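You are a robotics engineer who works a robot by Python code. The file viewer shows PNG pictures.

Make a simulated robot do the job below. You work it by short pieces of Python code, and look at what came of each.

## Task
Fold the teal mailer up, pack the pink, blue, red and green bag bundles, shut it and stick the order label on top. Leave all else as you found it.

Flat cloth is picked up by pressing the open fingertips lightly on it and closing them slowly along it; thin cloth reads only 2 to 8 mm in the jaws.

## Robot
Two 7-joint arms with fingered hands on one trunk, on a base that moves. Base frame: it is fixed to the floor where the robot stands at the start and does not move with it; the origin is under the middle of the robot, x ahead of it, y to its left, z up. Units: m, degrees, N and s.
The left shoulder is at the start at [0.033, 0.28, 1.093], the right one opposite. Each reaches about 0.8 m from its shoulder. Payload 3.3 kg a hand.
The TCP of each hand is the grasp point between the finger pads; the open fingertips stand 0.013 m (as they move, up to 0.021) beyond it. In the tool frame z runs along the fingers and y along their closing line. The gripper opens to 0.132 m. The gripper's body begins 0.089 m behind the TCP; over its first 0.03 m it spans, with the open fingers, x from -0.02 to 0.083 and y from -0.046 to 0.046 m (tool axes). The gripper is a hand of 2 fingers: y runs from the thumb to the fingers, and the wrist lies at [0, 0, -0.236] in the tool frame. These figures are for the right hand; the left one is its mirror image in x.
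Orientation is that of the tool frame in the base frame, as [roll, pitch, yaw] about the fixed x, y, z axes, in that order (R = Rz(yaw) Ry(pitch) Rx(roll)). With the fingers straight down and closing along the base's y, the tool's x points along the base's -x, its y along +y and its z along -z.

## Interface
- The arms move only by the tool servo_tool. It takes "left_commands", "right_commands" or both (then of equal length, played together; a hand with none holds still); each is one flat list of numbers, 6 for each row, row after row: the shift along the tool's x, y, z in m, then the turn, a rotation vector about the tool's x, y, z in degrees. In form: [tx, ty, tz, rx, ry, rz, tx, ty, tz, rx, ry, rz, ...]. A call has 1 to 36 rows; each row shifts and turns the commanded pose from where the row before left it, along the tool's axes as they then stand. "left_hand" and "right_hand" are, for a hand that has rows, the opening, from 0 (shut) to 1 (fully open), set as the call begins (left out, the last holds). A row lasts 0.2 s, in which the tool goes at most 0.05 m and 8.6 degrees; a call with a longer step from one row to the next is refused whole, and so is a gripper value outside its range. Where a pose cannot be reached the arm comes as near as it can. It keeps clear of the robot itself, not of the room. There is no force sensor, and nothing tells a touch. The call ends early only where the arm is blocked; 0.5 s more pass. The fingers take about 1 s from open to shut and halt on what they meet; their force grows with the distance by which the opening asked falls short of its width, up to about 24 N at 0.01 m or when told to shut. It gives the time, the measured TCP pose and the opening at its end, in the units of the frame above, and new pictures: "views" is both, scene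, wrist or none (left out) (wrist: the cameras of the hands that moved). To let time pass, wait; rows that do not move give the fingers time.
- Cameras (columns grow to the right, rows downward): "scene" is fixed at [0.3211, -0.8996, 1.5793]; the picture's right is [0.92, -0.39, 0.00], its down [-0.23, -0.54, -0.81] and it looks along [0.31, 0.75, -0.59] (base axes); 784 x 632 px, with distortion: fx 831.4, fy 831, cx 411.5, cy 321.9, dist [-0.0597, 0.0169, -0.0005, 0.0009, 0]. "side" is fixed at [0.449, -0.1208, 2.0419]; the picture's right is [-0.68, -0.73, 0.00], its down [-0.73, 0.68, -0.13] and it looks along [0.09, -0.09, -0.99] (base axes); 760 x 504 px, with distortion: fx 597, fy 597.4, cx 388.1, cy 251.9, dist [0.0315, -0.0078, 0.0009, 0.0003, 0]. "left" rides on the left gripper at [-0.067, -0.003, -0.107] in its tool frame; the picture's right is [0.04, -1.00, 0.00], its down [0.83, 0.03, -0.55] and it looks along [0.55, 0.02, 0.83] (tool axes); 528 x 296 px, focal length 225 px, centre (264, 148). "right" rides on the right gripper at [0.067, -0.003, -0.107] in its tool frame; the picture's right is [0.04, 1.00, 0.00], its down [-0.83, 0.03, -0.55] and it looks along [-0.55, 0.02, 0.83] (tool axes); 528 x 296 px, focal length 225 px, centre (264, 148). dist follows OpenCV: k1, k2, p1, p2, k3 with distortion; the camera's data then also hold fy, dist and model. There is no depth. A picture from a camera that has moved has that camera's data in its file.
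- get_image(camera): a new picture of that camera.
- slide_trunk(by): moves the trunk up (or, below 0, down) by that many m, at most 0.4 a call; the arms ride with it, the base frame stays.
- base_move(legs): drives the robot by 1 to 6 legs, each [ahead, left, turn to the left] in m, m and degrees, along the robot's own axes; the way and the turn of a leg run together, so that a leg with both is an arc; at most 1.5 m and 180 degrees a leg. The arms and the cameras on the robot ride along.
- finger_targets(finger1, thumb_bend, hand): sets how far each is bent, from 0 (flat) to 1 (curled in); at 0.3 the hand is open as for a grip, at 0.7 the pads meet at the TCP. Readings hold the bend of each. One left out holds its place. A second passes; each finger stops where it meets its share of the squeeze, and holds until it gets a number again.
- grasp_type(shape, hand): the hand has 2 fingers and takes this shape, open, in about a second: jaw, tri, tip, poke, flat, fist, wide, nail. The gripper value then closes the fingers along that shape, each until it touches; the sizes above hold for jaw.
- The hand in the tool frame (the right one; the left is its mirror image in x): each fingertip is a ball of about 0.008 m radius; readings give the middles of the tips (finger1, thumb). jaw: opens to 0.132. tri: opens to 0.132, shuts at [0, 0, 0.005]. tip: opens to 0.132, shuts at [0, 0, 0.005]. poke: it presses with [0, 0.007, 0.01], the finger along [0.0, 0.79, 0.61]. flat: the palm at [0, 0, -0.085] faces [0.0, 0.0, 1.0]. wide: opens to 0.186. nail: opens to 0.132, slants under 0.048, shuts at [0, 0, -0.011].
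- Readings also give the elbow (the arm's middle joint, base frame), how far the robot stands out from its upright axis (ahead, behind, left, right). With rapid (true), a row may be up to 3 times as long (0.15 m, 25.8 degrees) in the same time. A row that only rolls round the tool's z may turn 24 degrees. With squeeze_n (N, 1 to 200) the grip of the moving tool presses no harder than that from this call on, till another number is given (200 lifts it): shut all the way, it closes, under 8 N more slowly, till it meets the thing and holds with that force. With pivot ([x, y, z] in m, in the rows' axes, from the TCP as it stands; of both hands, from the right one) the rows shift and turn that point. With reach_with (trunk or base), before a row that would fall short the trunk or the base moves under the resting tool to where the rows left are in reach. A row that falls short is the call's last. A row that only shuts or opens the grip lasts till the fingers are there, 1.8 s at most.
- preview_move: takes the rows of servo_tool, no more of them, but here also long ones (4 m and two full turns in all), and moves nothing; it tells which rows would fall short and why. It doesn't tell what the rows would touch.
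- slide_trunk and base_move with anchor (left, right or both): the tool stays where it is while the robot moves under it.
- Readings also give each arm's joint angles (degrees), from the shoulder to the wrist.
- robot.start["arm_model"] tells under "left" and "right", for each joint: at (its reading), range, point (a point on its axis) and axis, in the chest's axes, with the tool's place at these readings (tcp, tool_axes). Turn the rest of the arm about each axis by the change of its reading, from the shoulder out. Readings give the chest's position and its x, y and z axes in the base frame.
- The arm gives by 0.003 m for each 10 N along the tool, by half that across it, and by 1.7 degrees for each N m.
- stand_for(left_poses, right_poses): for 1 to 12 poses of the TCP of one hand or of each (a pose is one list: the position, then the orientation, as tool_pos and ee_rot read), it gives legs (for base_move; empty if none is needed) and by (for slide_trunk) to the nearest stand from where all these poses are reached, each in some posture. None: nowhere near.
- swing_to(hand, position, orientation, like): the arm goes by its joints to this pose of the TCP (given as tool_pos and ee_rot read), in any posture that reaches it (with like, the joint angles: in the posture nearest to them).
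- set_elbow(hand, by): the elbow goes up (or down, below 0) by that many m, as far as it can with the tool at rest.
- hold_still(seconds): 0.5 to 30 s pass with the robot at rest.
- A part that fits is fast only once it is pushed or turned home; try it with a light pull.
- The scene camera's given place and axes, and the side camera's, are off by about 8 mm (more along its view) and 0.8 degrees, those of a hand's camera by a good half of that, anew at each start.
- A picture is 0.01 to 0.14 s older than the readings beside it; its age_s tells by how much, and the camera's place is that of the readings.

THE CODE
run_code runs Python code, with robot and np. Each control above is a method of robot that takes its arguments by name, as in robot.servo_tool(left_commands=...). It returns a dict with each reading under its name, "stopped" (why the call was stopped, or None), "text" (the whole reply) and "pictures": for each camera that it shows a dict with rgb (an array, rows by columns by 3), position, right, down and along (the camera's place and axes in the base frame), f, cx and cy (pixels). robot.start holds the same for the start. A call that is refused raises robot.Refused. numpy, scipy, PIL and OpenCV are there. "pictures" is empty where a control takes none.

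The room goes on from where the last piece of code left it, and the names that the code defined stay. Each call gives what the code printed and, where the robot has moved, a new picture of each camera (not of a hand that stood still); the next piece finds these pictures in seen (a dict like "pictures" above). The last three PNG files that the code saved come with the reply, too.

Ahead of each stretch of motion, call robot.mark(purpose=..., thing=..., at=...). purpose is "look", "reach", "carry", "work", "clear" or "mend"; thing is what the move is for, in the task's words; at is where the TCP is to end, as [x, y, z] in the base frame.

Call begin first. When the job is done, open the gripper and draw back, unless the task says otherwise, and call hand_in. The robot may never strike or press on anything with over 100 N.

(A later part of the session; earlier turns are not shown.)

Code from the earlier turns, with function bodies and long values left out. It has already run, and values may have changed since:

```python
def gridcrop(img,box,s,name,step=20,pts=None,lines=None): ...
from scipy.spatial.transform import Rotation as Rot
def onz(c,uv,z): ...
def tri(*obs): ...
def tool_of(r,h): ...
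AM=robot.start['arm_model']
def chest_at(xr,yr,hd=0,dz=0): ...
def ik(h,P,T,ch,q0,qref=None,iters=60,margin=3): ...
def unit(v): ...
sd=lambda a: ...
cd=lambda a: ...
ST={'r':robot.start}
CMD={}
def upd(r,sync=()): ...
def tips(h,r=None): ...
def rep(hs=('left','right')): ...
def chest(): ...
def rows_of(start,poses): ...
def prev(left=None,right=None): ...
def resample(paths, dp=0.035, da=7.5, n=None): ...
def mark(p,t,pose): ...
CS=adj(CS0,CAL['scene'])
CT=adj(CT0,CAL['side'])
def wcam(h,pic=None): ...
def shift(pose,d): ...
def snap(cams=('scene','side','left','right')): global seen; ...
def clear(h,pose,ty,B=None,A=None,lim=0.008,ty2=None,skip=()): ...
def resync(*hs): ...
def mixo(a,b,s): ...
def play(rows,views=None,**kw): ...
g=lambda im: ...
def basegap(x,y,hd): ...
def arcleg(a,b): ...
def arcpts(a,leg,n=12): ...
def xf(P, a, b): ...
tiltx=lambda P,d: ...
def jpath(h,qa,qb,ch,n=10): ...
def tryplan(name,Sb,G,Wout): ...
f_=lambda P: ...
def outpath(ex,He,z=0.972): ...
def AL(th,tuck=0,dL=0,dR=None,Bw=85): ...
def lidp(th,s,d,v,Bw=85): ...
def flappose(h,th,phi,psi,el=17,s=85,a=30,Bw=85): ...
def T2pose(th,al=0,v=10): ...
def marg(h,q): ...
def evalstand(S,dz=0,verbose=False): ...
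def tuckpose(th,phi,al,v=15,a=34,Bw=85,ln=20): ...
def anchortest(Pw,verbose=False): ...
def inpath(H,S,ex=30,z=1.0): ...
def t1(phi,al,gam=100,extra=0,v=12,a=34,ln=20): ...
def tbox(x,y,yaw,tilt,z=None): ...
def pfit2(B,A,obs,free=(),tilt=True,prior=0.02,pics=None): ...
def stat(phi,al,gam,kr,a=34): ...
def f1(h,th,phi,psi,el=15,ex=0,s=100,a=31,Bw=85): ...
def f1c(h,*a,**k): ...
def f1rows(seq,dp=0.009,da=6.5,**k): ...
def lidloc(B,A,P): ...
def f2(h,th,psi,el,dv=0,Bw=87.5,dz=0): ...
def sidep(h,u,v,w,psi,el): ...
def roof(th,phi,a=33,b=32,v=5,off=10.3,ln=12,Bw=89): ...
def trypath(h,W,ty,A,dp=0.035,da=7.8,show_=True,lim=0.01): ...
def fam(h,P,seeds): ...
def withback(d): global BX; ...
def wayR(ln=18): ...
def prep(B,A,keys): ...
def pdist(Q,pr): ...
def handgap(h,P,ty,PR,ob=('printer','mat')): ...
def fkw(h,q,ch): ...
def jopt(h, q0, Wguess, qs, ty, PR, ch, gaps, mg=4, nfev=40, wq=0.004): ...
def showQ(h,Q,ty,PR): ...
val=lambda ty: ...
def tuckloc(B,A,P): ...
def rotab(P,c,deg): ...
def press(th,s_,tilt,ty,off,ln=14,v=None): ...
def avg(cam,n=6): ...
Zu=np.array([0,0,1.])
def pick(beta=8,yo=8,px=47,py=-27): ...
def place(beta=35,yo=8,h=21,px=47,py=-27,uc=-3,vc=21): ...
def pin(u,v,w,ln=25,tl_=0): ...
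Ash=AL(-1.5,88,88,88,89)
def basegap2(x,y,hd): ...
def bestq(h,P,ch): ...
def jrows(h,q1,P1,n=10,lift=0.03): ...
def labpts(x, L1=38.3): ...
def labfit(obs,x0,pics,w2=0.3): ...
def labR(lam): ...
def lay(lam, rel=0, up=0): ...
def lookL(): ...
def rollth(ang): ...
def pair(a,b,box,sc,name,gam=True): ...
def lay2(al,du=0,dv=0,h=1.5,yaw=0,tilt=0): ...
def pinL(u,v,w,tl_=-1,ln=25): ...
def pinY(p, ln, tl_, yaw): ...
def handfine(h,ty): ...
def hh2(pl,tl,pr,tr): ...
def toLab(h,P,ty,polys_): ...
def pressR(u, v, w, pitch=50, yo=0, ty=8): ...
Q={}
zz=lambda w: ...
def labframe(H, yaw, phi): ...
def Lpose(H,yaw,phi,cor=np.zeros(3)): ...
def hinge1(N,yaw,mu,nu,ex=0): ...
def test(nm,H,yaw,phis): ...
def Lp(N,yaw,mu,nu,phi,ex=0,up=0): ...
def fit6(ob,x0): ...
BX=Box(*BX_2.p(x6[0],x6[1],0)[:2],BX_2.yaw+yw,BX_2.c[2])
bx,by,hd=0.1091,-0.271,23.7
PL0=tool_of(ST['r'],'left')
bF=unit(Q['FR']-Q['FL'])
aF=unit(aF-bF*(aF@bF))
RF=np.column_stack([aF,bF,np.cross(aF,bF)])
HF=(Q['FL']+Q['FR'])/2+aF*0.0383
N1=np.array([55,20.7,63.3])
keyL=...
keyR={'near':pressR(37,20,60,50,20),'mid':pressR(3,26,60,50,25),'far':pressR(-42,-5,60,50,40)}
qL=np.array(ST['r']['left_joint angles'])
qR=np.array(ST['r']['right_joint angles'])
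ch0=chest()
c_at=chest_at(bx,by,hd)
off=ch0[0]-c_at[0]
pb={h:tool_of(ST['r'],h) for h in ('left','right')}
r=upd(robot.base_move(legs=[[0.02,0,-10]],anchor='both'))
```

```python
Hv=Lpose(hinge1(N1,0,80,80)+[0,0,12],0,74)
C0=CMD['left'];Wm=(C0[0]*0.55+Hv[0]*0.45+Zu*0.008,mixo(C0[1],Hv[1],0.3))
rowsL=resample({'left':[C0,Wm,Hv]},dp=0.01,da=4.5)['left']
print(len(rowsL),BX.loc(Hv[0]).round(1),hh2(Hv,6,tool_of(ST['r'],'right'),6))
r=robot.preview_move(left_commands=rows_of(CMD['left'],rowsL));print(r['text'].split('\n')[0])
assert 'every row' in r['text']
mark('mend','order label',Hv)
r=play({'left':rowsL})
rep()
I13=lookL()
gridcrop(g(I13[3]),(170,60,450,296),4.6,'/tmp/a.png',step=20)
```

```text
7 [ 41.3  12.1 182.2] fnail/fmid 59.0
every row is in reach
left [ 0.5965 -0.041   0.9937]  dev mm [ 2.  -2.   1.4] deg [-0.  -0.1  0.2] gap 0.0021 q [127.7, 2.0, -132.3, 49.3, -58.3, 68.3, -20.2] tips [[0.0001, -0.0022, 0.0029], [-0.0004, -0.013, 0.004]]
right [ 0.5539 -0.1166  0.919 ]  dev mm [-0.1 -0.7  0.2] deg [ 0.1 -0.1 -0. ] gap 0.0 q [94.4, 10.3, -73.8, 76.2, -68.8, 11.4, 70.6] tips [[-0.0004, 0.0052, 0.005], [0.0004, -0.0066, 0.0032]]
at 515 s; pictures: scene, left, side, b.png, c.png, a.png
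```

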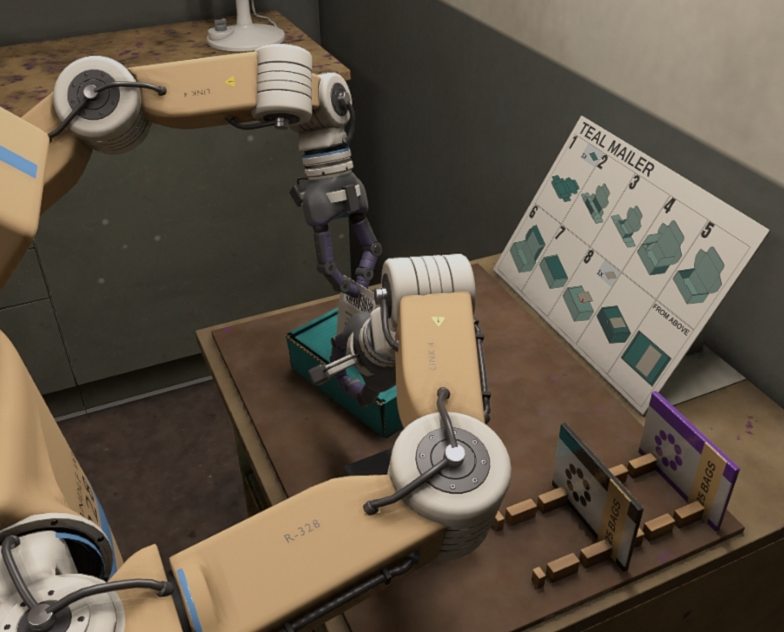

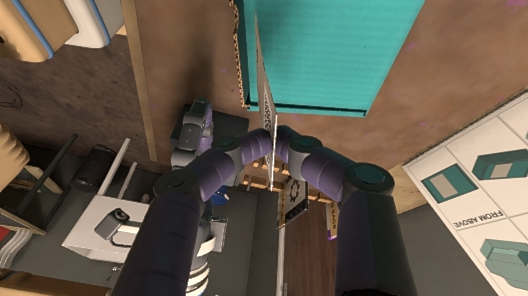

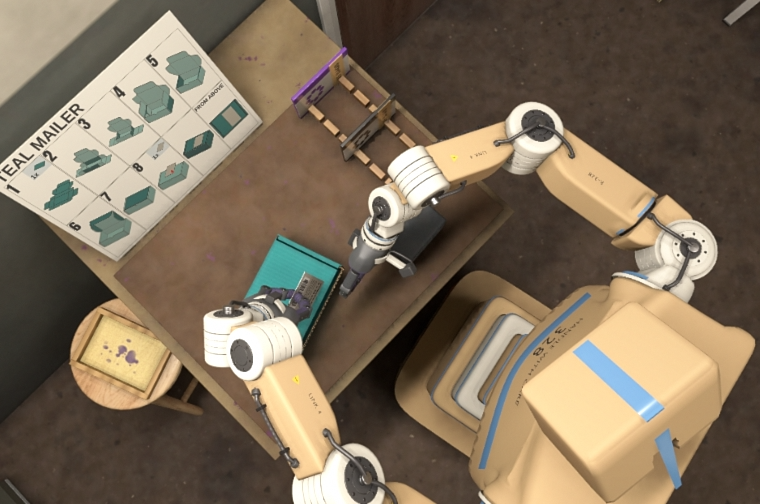

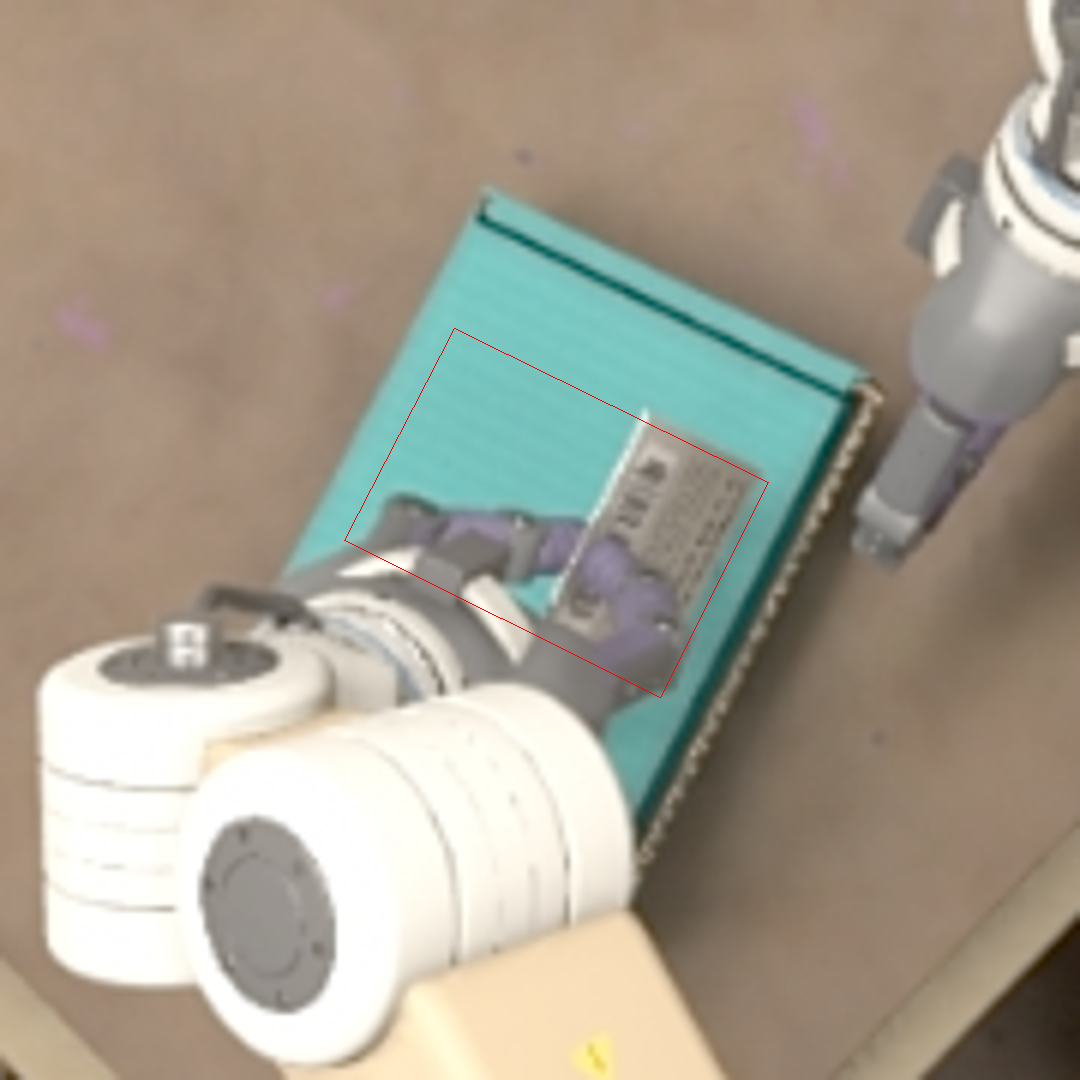

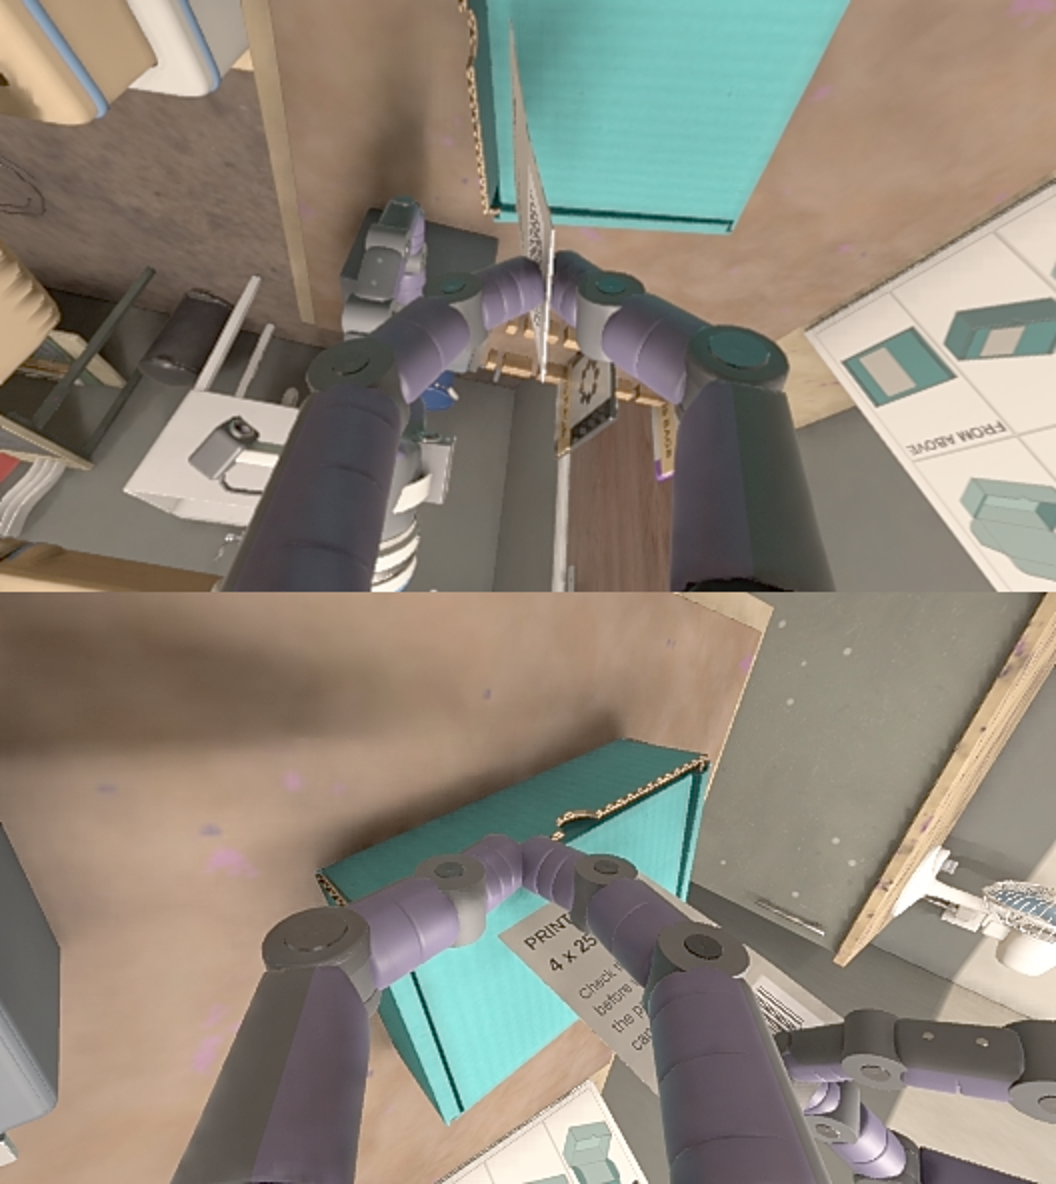

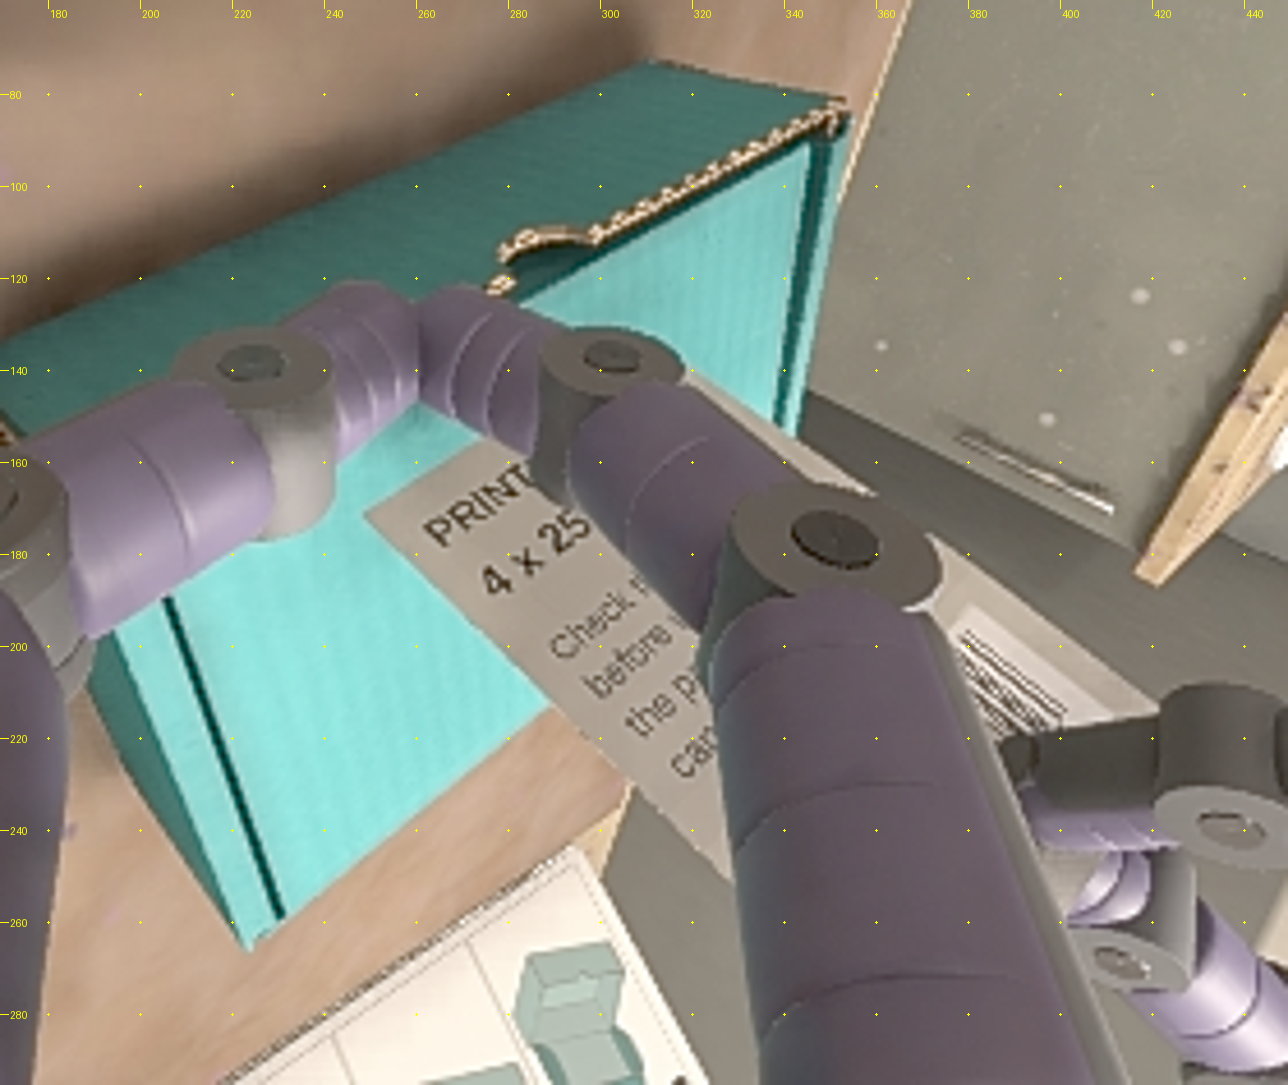

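```python
s=snap();cL=wcam('left');cR=wcam('right')
gridcrop(g(I13[1]),(280,255,340,325),15,'/tmp/a.png',step=10)
gridcrop(g(I13[2]),(225,0,310,200),6,'/tmp/b.png',step=20)
gridcrop(g(I13[0]),(320,270,400,345),13,'/tmp/c.png',step=10)
```

```text
at 515 s; pictures: a.png, b.png, c.png
```

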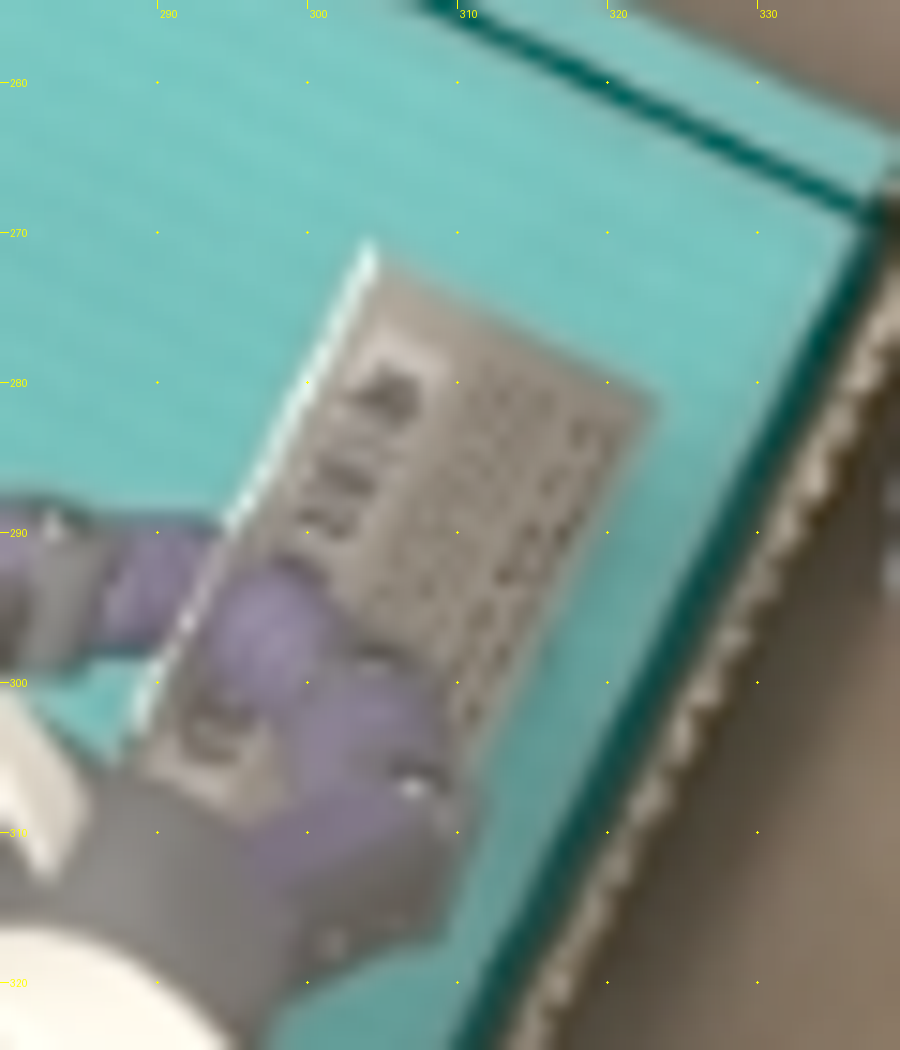

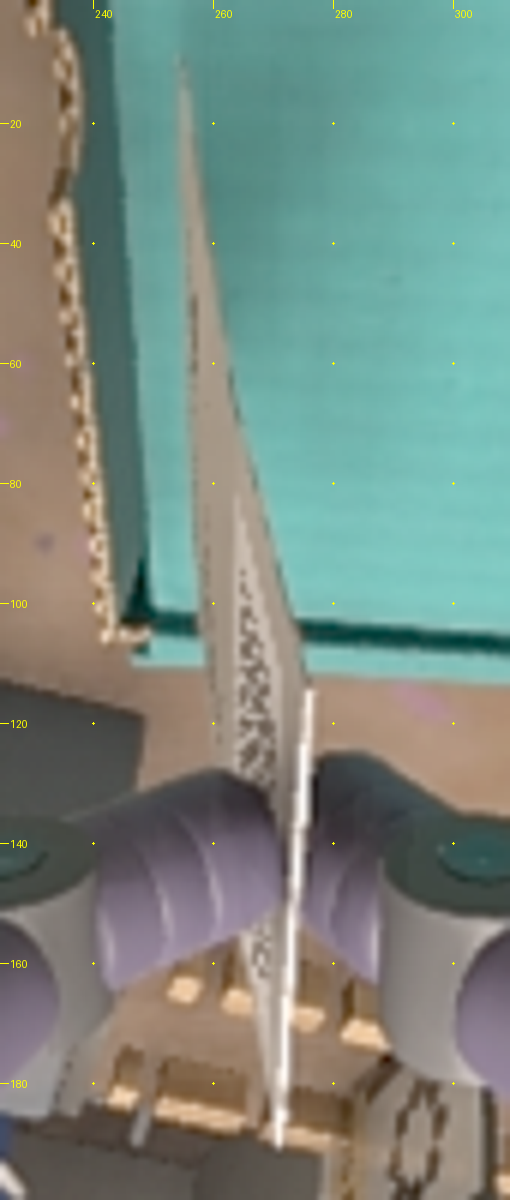

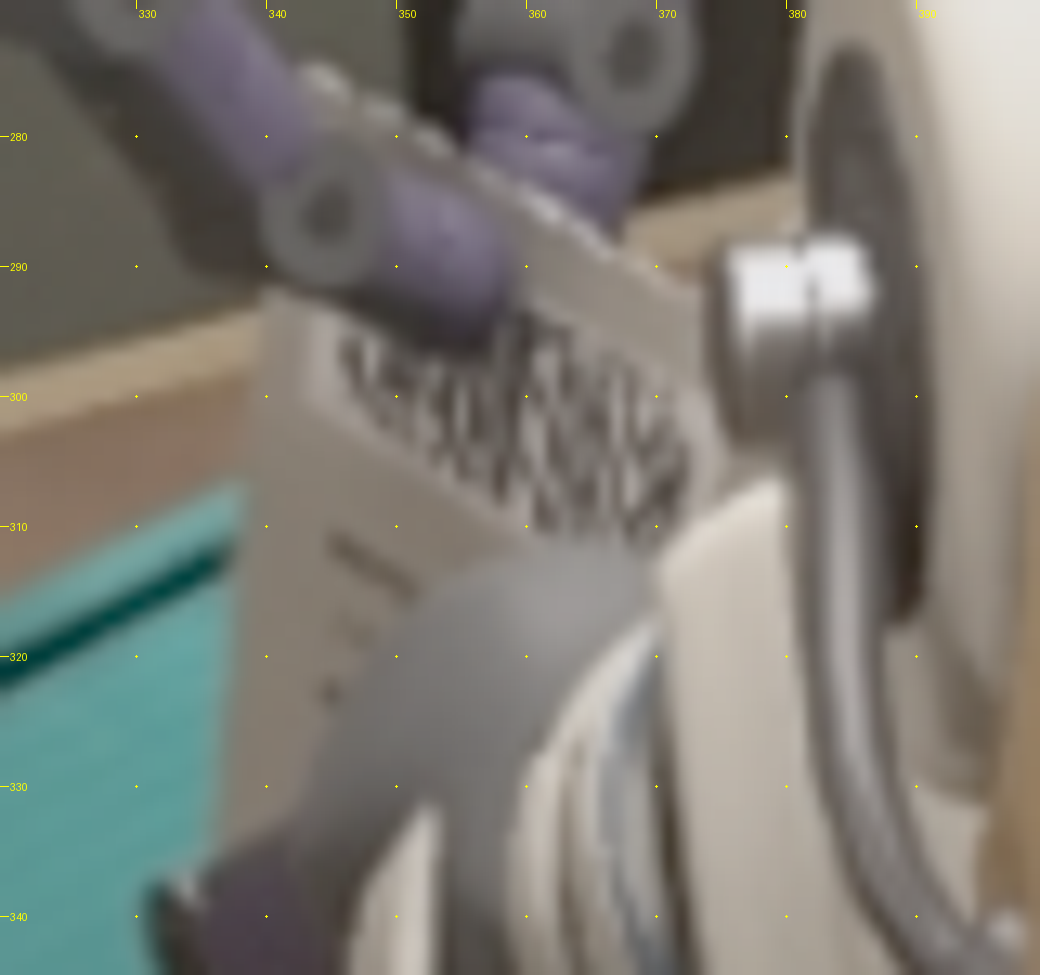

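```python
obs=[('left','NL',(254.6,8)),('left','FL',(276.2,114.5)),('left','FR',(271,190.5)),('side','FR',(304,270.6)),('side','NR',(323.8,281)),('right','NR',(248.3,171)),('scene','FL',(342.3,274.3)),('side','FL',(286.8,305.5))]
a=unit(BX.d(cd(78),0,-sd(78)));b=BX.d(0,-1,0)
x0=np.r_[BX.p(30,59,187)*1000,Rot.from_matrix(np.column_stack([a,b,np.cross(a,b)])).as_rotvec(),3,4]
x3=labfit([(c,k,np.array(uv)) for c,k,uv in obs],x0,seen,w2=0.3)
Pn=labpts(x3)
for k,v in Pn.items(): print(k,BX.loc(v).round(1))
Rl_=Rot.from_rotvec(x3[3:6]).as_matrix();print('axes',(BX.R.T@Rl_).T.round(3))
PL0=tool_of(ST['r'],'left');pm=tips('left').mean(0)
print('pinch',BX.loc(pm).round(1),'in label',((pm-Pn['FL'])@Rl_*1000).round(1),'tool y',(BX.R.T@PL0[1][:,1]).round(3))
print('NR tri',BX.loc(tri((CT,(323.8,281)),(cR,(248.3,171)))[0]).round(1),'FR tri',BX.loc(tri((CT,(304,270.6)),(cL,(271,190.5)))[0]).round(1),'FL tri',BX.loc(tri((CS,(342.3,274.3)),(cL,(276.2,114.5)))[0]).round(1))
print('lid', [BX.loc(tri(*o)[0]).round(1) for o in ([(CT,(276,239.5)),(cR,(231.3,259.3)),(cL,(367,110))],[(CT,(337.3,270)),(cL,(249.6,100.8))])], BX.loc(onz(cR,(345.2,90.3),zz(62))).round(1))
```

```text
res [-0.1 -0.7 -0.   0.4  0.6 -0.5  2.7 -1.   1.5 -0.8 -0.4  0.8  0.9 -0.7 -1.2  3.7  1.2  0.1] bends [26.1  4.4]
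FR [ 33.   63.8 189. ]
FL [ 31.5 -13.6 188.3]
1R [ 52.7  63.7 156.2]
1L [ 51.3 -13.7 155.5]
2R [ 56.1  64.  118. ]
2L [ 54.6 -13.4 117.3]
NR [56.5 64.3 79.7]
NL [ 55.  -13.1  79. ]
axes [[ 0.516 -0.002 -0.857]
 [-0.019 -1.    -0.009]
 [-0.856  0.021 -0.516]]
pinch [ 33.   15.6 179.4] in label [  8.3 -29.2   3.9] tool y [0.993 0.021 0.119]
NR tri [54.  61.9 76.8] FR tri [ 31.6  59.9 191.6] FL tri [ 32.1 -13.8 187.8]
lid [array([-66.9,  95. ,  67. ]), array([67.4, 92.5, 65.7])] [ 65.5 -91.9  62. ]
at 515 s; pictures: none, as the robot has not moved
```

```python
aF=BX.d(cd(78),0,-sd(78));yw=0.6
HF,RF=labframe(BX.loc(pm)+np.array([29.3*cd(78),38.7-30.7,-29.3*sd(78)]),yw,78)
print('hinge now',BX.loc(HF).round(1),'foot',(BX.loc(HF)+76.7*np.array([cd(79.3),0,-sd(79.3)])).round(1))
relp=RF.T@(PL0[0]-HF);relR=RF.T@PL0[1]
N1=np.array([56.3,21.4,63.6])
corP=np.array([-0.0012,0.0012,-0.0008])
def Lq(mu,nu,phi=78,up=0,yaw=0): return Lpose(hinge1(N1,yaw,mu,nu)+[0,0,up],yaw,phi,corP)
full=[Lq(79,79.5,up=6),Lq(77.5,77,up=0.3),Lq(71,67.5),Lq(64.5,57.5),Lq(58,47.5),Lq(52,38),Lq(46,29),Lq(37,15,79),Lq(28,1.5,80),Lq(15,1.3,81),Lq(2.5,1.3,82)]
for P in full: print(BX.loc(P[0]).round(1),end=' ')
r=prev(left=full)
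assert 'every row' in r['text']
mark('carry','order label',full[-1])
r=play({'left':full[:7]})
rep()
I14=lookL()
gridcrop(g(I14[3]),(170,60,450,296),4.6,'/tmp/a.png',step=20)
```

```text
hinge now [ 39.1  23.6 150.8] foot [53.3 23.6 75.4]
[ 43.7  10.9 177. ] [ 41.1  10.9 170.7] [ 30.8  10.9 167.3] [ 20.9  10.9 162.6] [ 11.8  10.9 156.4] [  4.2  10.9 149.5] [ -2.2  10.9 141.8] [ -9.1  10.9 128.6] [-13.1  10.9 114.6] [-15.7  10.9 106.3] [-16.4  10.9  98. ] every row is in reach
left fingertips at the last pose, as now bent (base frame): [[0.652, -0.019, 0.906], [0.662, -0.015, 0.905]]
left [ 0.634  -0.0249  0.9515]  dev mm [-0.7 -2.6 -0.4] deg [-0.1 -0.1  0. ] gap 0.002 q [119.0, -2.4, -146.1, 36.6, -35.9, 76.7, -9.0] tips [[0.0001, -0.0022, 0.0029], [-0.0004, -0.013, 0.004]]
right [ 0.554  -0.1166  0.9189]  dev mm [ 0.  -0.7  0.1] deg [ 0.1 -0.1 -0. ] gap 0.0 q [94.2, 10.4, -73.8, 76.3, -68.7, 11.3, 70.5] tips [[-0.0004, 0.0052, 0.005], [0.0004, -0.0066, 0.0032]]
at 517 s; pictures: scene, left, side, b.png, c.png, a.png
```

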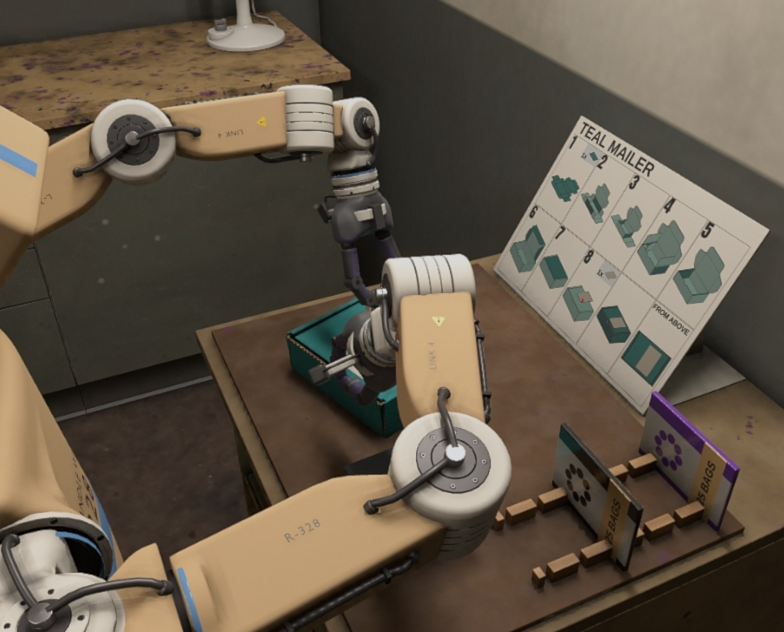

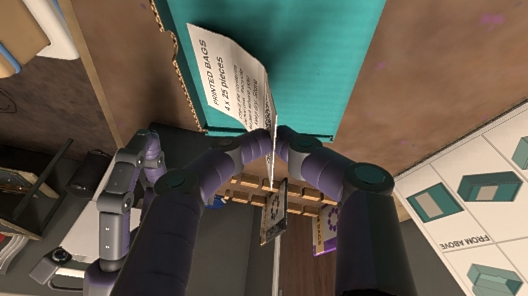

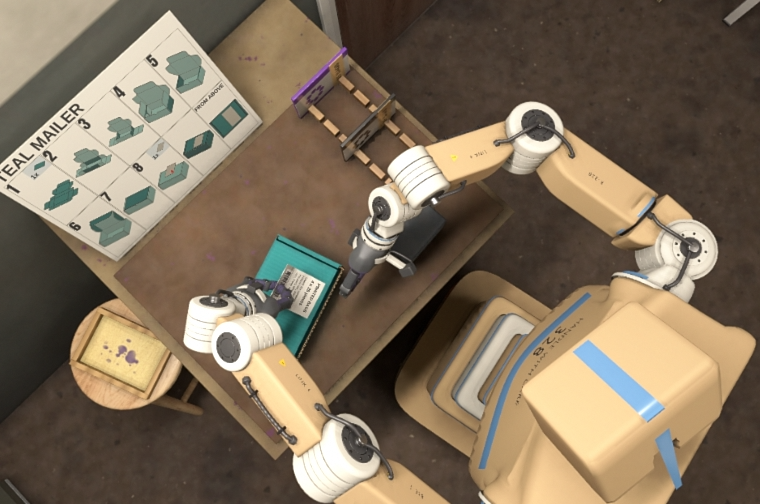

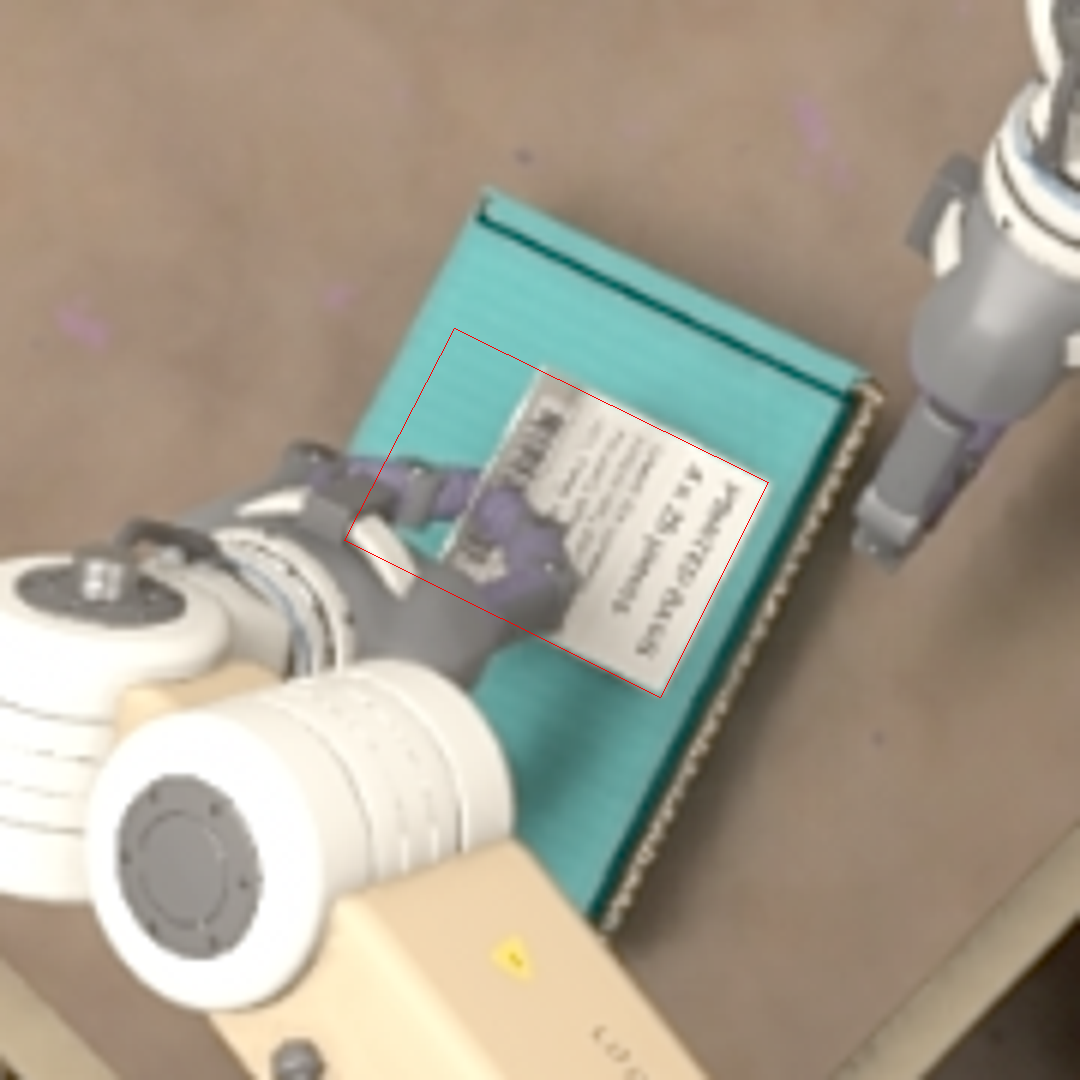

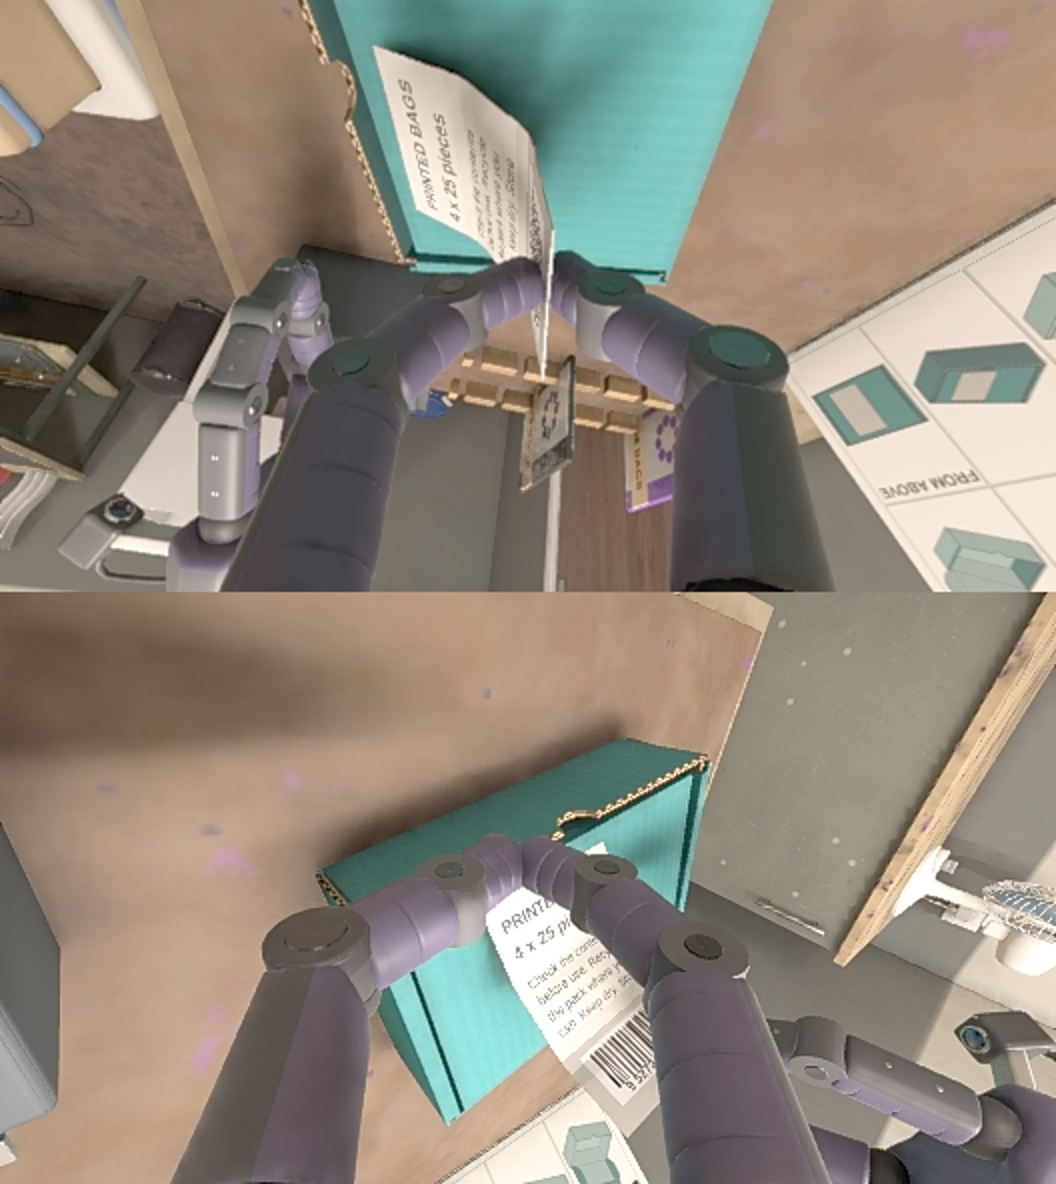

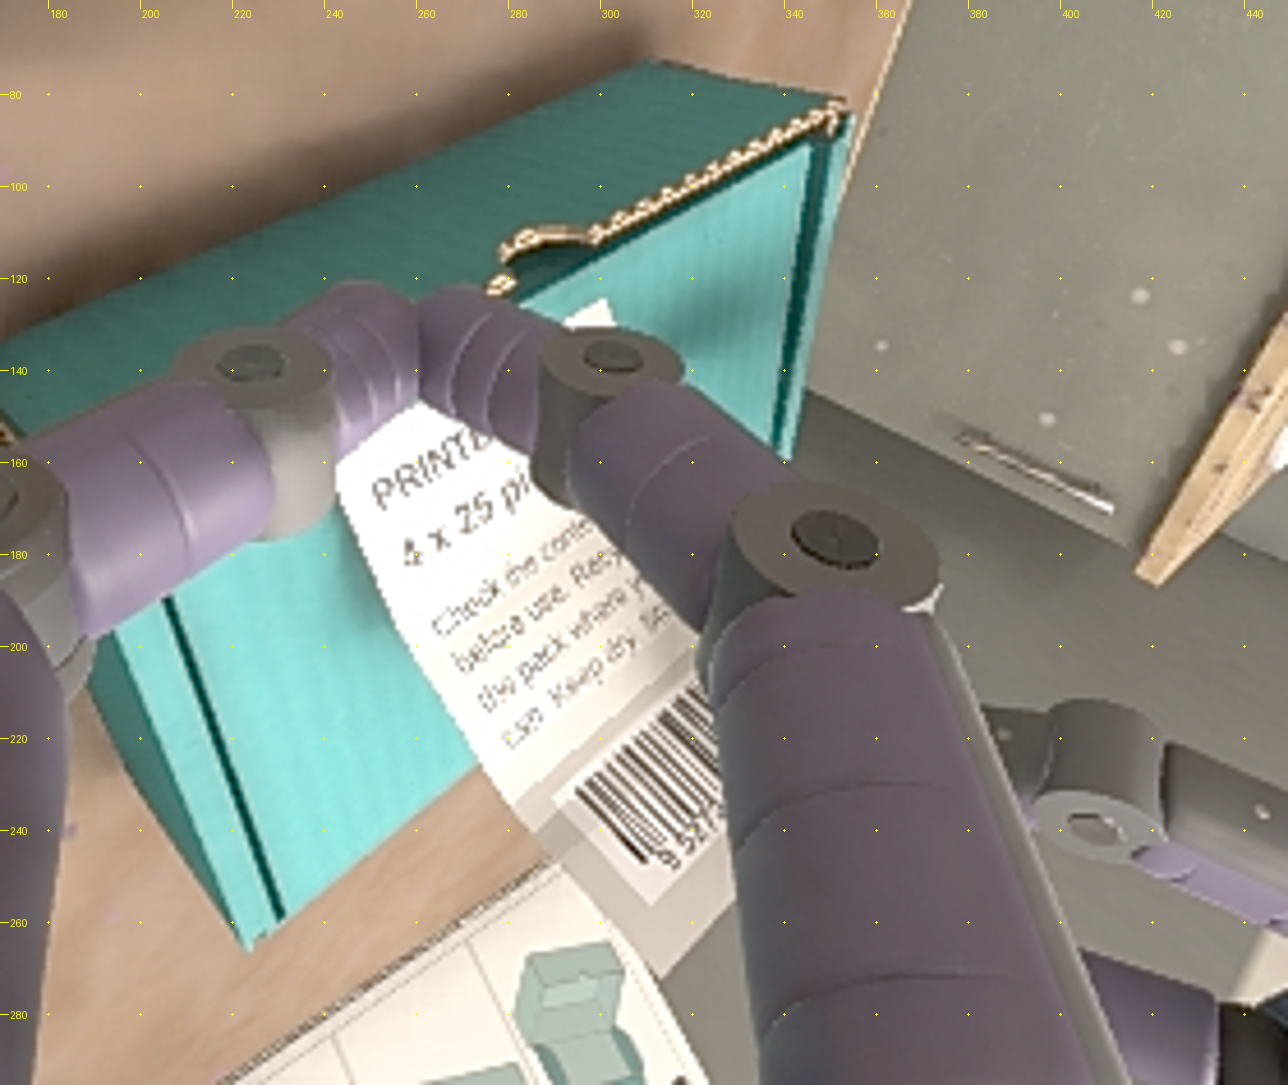

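```python
corP=np.array([0.0002,0.002,0.0003])
rowsL=[Lq(40,20,78.5),Lq(34,10,79.5),Lq(28,1.8,80.5),Lq(19,1.3,81),Lq(10,1.3,81.5),Lq(3,1.3,82)]
Rh=pressR(38,22,76,50,18)
rowsR=resample({'right':[CMD['right'],pressR(62,42,92,50,8),Rh]},n=6)['right']
for a_,b_ in zip(rowsL,rowsR): print(BX.loc(a_[0]).round(0),BX.loc(b_[0]).round(0),hh2(a_,8,b_,6),clear('right',b_,6,BX,Ash,0.01))
print(hh2(rowsL[-1],8,pressR(9,28,62,50,20),6))
r=robot.preview_move(left_commands=rows_of(CMD['left'],rowsL),right_commands=rows_of(CMD['right'],rowsR));print(r['text'].split('\n')[0])
assert 'every row' in r['text']
mark('carry','order label',rowsL[-1])
r=play({'left':rowsL,'right':rowsR})
rep()
I15=lookL()
gridcrop(g(I15[3]),(170,60,450,296),4.6,'/tmp/a.png',step=20)
print('tipsR',[BX.loc(t).round(1) for t in tips('right')],'tipsL',[BX.loc(t).round(1) for t in tips('left')])
```

```text
[ -9.  11. 134.] [ 93.  61. 110.] fmid/fmid 73.9 []
[-12.  11. 125.] [ 78.  54. 111.] fmid/fmid 59.5 []
[-14.  11. 116.] [ 64.  46. 112.] fmid/fmid 45.7 []
[-16.  11. 110.] [ 55.  38. 108.] fmid/fmid 35.5 []
[-18.  11. 104.] [ 47.  31. 102.] fmid/fmid 25.3 []
[-18.  11.  99.] [39. 24. 97.] fmid/fmid 14.7 []
fnail/fnail 2.4
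left hand would fall short: row 1 (row 1: joint 3 at its end (1 is at the shoulder); short by 0.01 m and 0.0 degrees; another posture of the arm reaches the last pose; with reach_with the robot looks for a place from which the rows are in reach)
Traceback (most recent call last):
  File "code368", line 9, in <module>
    assert 'every row' in r['text']
           ^^^^^^^^^^^^^^^^^^^^^^^^
AssertionError
at 517 s; pictures: scene, side
```

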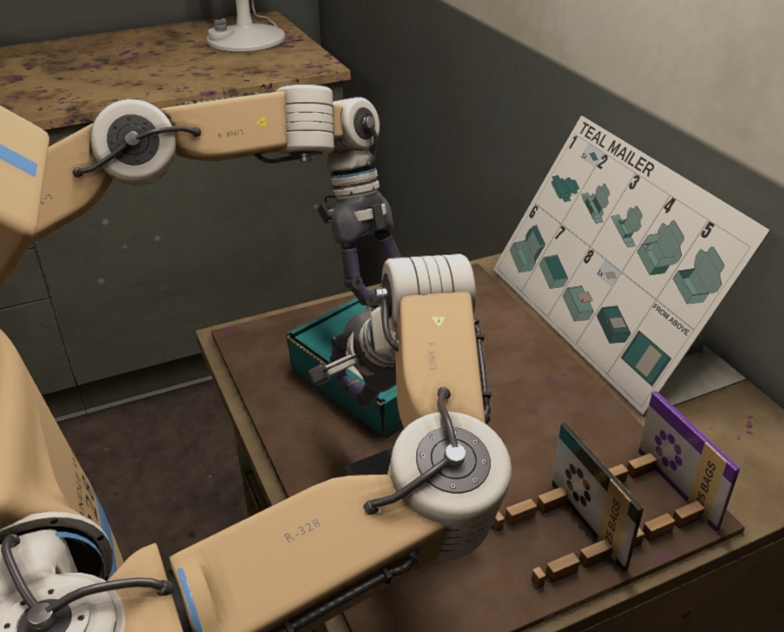

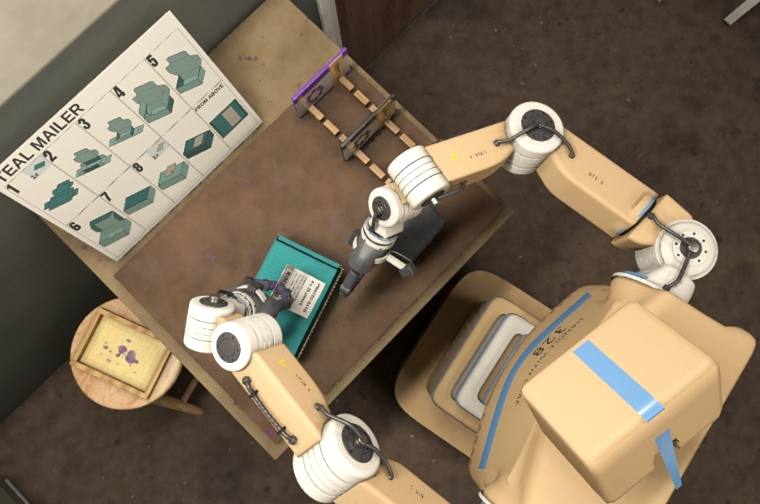

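```python
print(np.array(AM['left']['range']).round(0).tolist())
for phs in ((80,82,84,85.5,87,88),(81,84,86,88,89,90),(82,85,88,90,91,92)):
    rowsL=[Lq(m_,n_,p_) for (m_,n_),p_ in zip(((40,20),(34,10),(28,1.8),(19,1.3),(10,1.3),(3,1.3)),phs)]
    r=robot.preview_move(left_commands=rows_of(CMD['left'],rowsL),right_commands=rows_of(CMD['right'],rowsR));print(phs,r['text'].split('\n')[0])
    q=np.array(ST['r']['left_joint angles'])
    for P in rowsL: q,e,_=ik('left',*P,chest(),q,qref=q,iters=25,margin=0)
    print(q.round(0),round(e*1000,1))
```

```text
[[-66.0, 170.0], [-23.0, 147.0], [-147.0, 147.0], [2.0, 144.0], [-84.0, 84.0], [-115.0, 115.0], [-172.0, 172.0]]
(80, 82, 84, 85.5, 87, 88) every row is in reach
[ 120.    6. -136.   56.  -38.   50.  -12.] 0.0
(81, 84, 86, 88, 89, 90) every row is in reach
[ 121.    8. -135.   61.  -38.   46.  -11.] 0.0
(82, 85, 88, 90, 91, 92) every row is in reach
[ 122.    9. -134.   65.  -37.   41.  -10.] 0.0
at 517 s; pictures: scene, side
```

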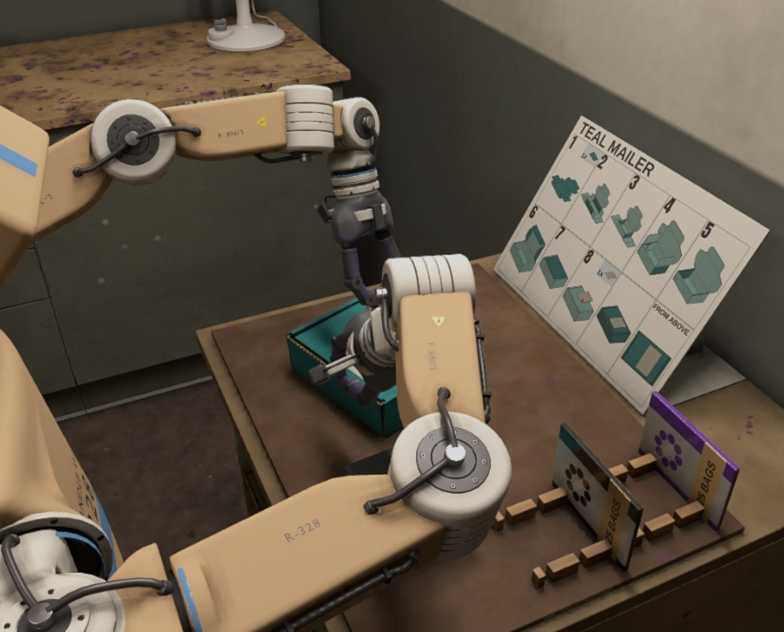

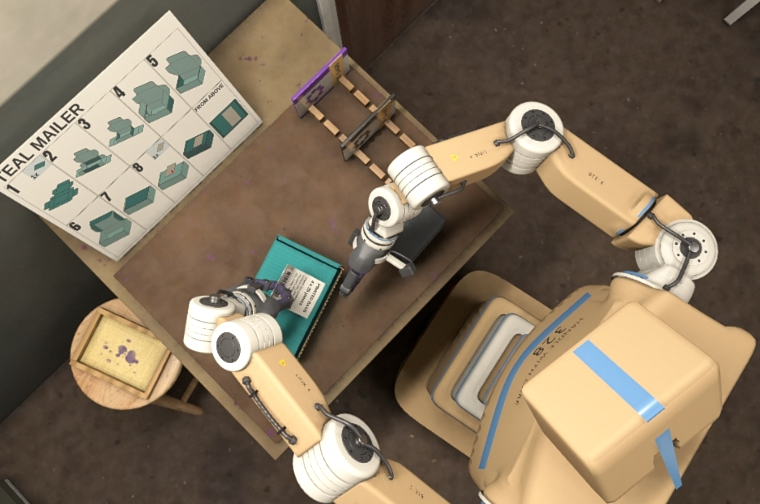

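```python
rowsL=[Lq(m_,n_,p_) for (m_,n_),p_ in zip(((40,20),(34,10),(28,1.8),(19,1.3),(10,1.3),(3,1.3)),(80.5,82.5,84,85,85.5,86))]
Rh=pressR(40,24,76,50,15)
rowsR=resample({'right':[CMD['right'],pressR(62,42,92,50,7),Rh]},n=6)['right']
r=robot.preview_move(left_commands=rows_of(CMD['left'],rowsL),right_commands=rows_of(CMD['right'],rowsR));print(r['text'].split('\n')[0],hh2(rowsL[-1],6,Rh,6))
assert 'every row' in r['text']
mark('carry','order label',rowsL[-1])
r=play({'left':rowsL,'right':rowsR})
rep()
I15=lookL()
gridcrop(g(I15[3]),(170,60,450,296),4.6,'/tmp/a.png',step=20)
print('tipsR',[BX.loc(t).round(1) for t in tips('right')],'tipsL',[BX.loc(t).round(1) for t in tips('left')])
```

```text
every row is in reach fmid/fmid 14.9
left [ 0.6499 -0.0191  0.9092]  dev mm [ 2.7 -1.9 -0. ] deg [0.  0.1 0.1] gap 0.002 q [118.5, 3.6, -137.0, 50.6, -39.0, 55.0, -12.7] tips [[0.0001, -0.0022, 0.0029], [-0.0004, -0.013, 0.004]]
right [ 0.6001 -0.0539  0.9076]  dev mm [-0.2 -1.8  1. ] deg [-0.1 -0.3  0.1] gap 0.0 q [97.7, -5.9, -81.3, 45.7, -63.2, 16.3, 63.8] tips [[-0.0004, 0.0052, 0.005], [0.0004, -0.0066, 0.0032]]
tipsR [array([39.2, 21.2, 97. ]), array([42.6, 30.8, 90.8])] tipsL [array([-19.8,  14.5,  96.5]), array([-30.6,  14.3,  95.5])]
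at 519 s; pictures: scene, right, left, side, b.png, c.png, a.png
```

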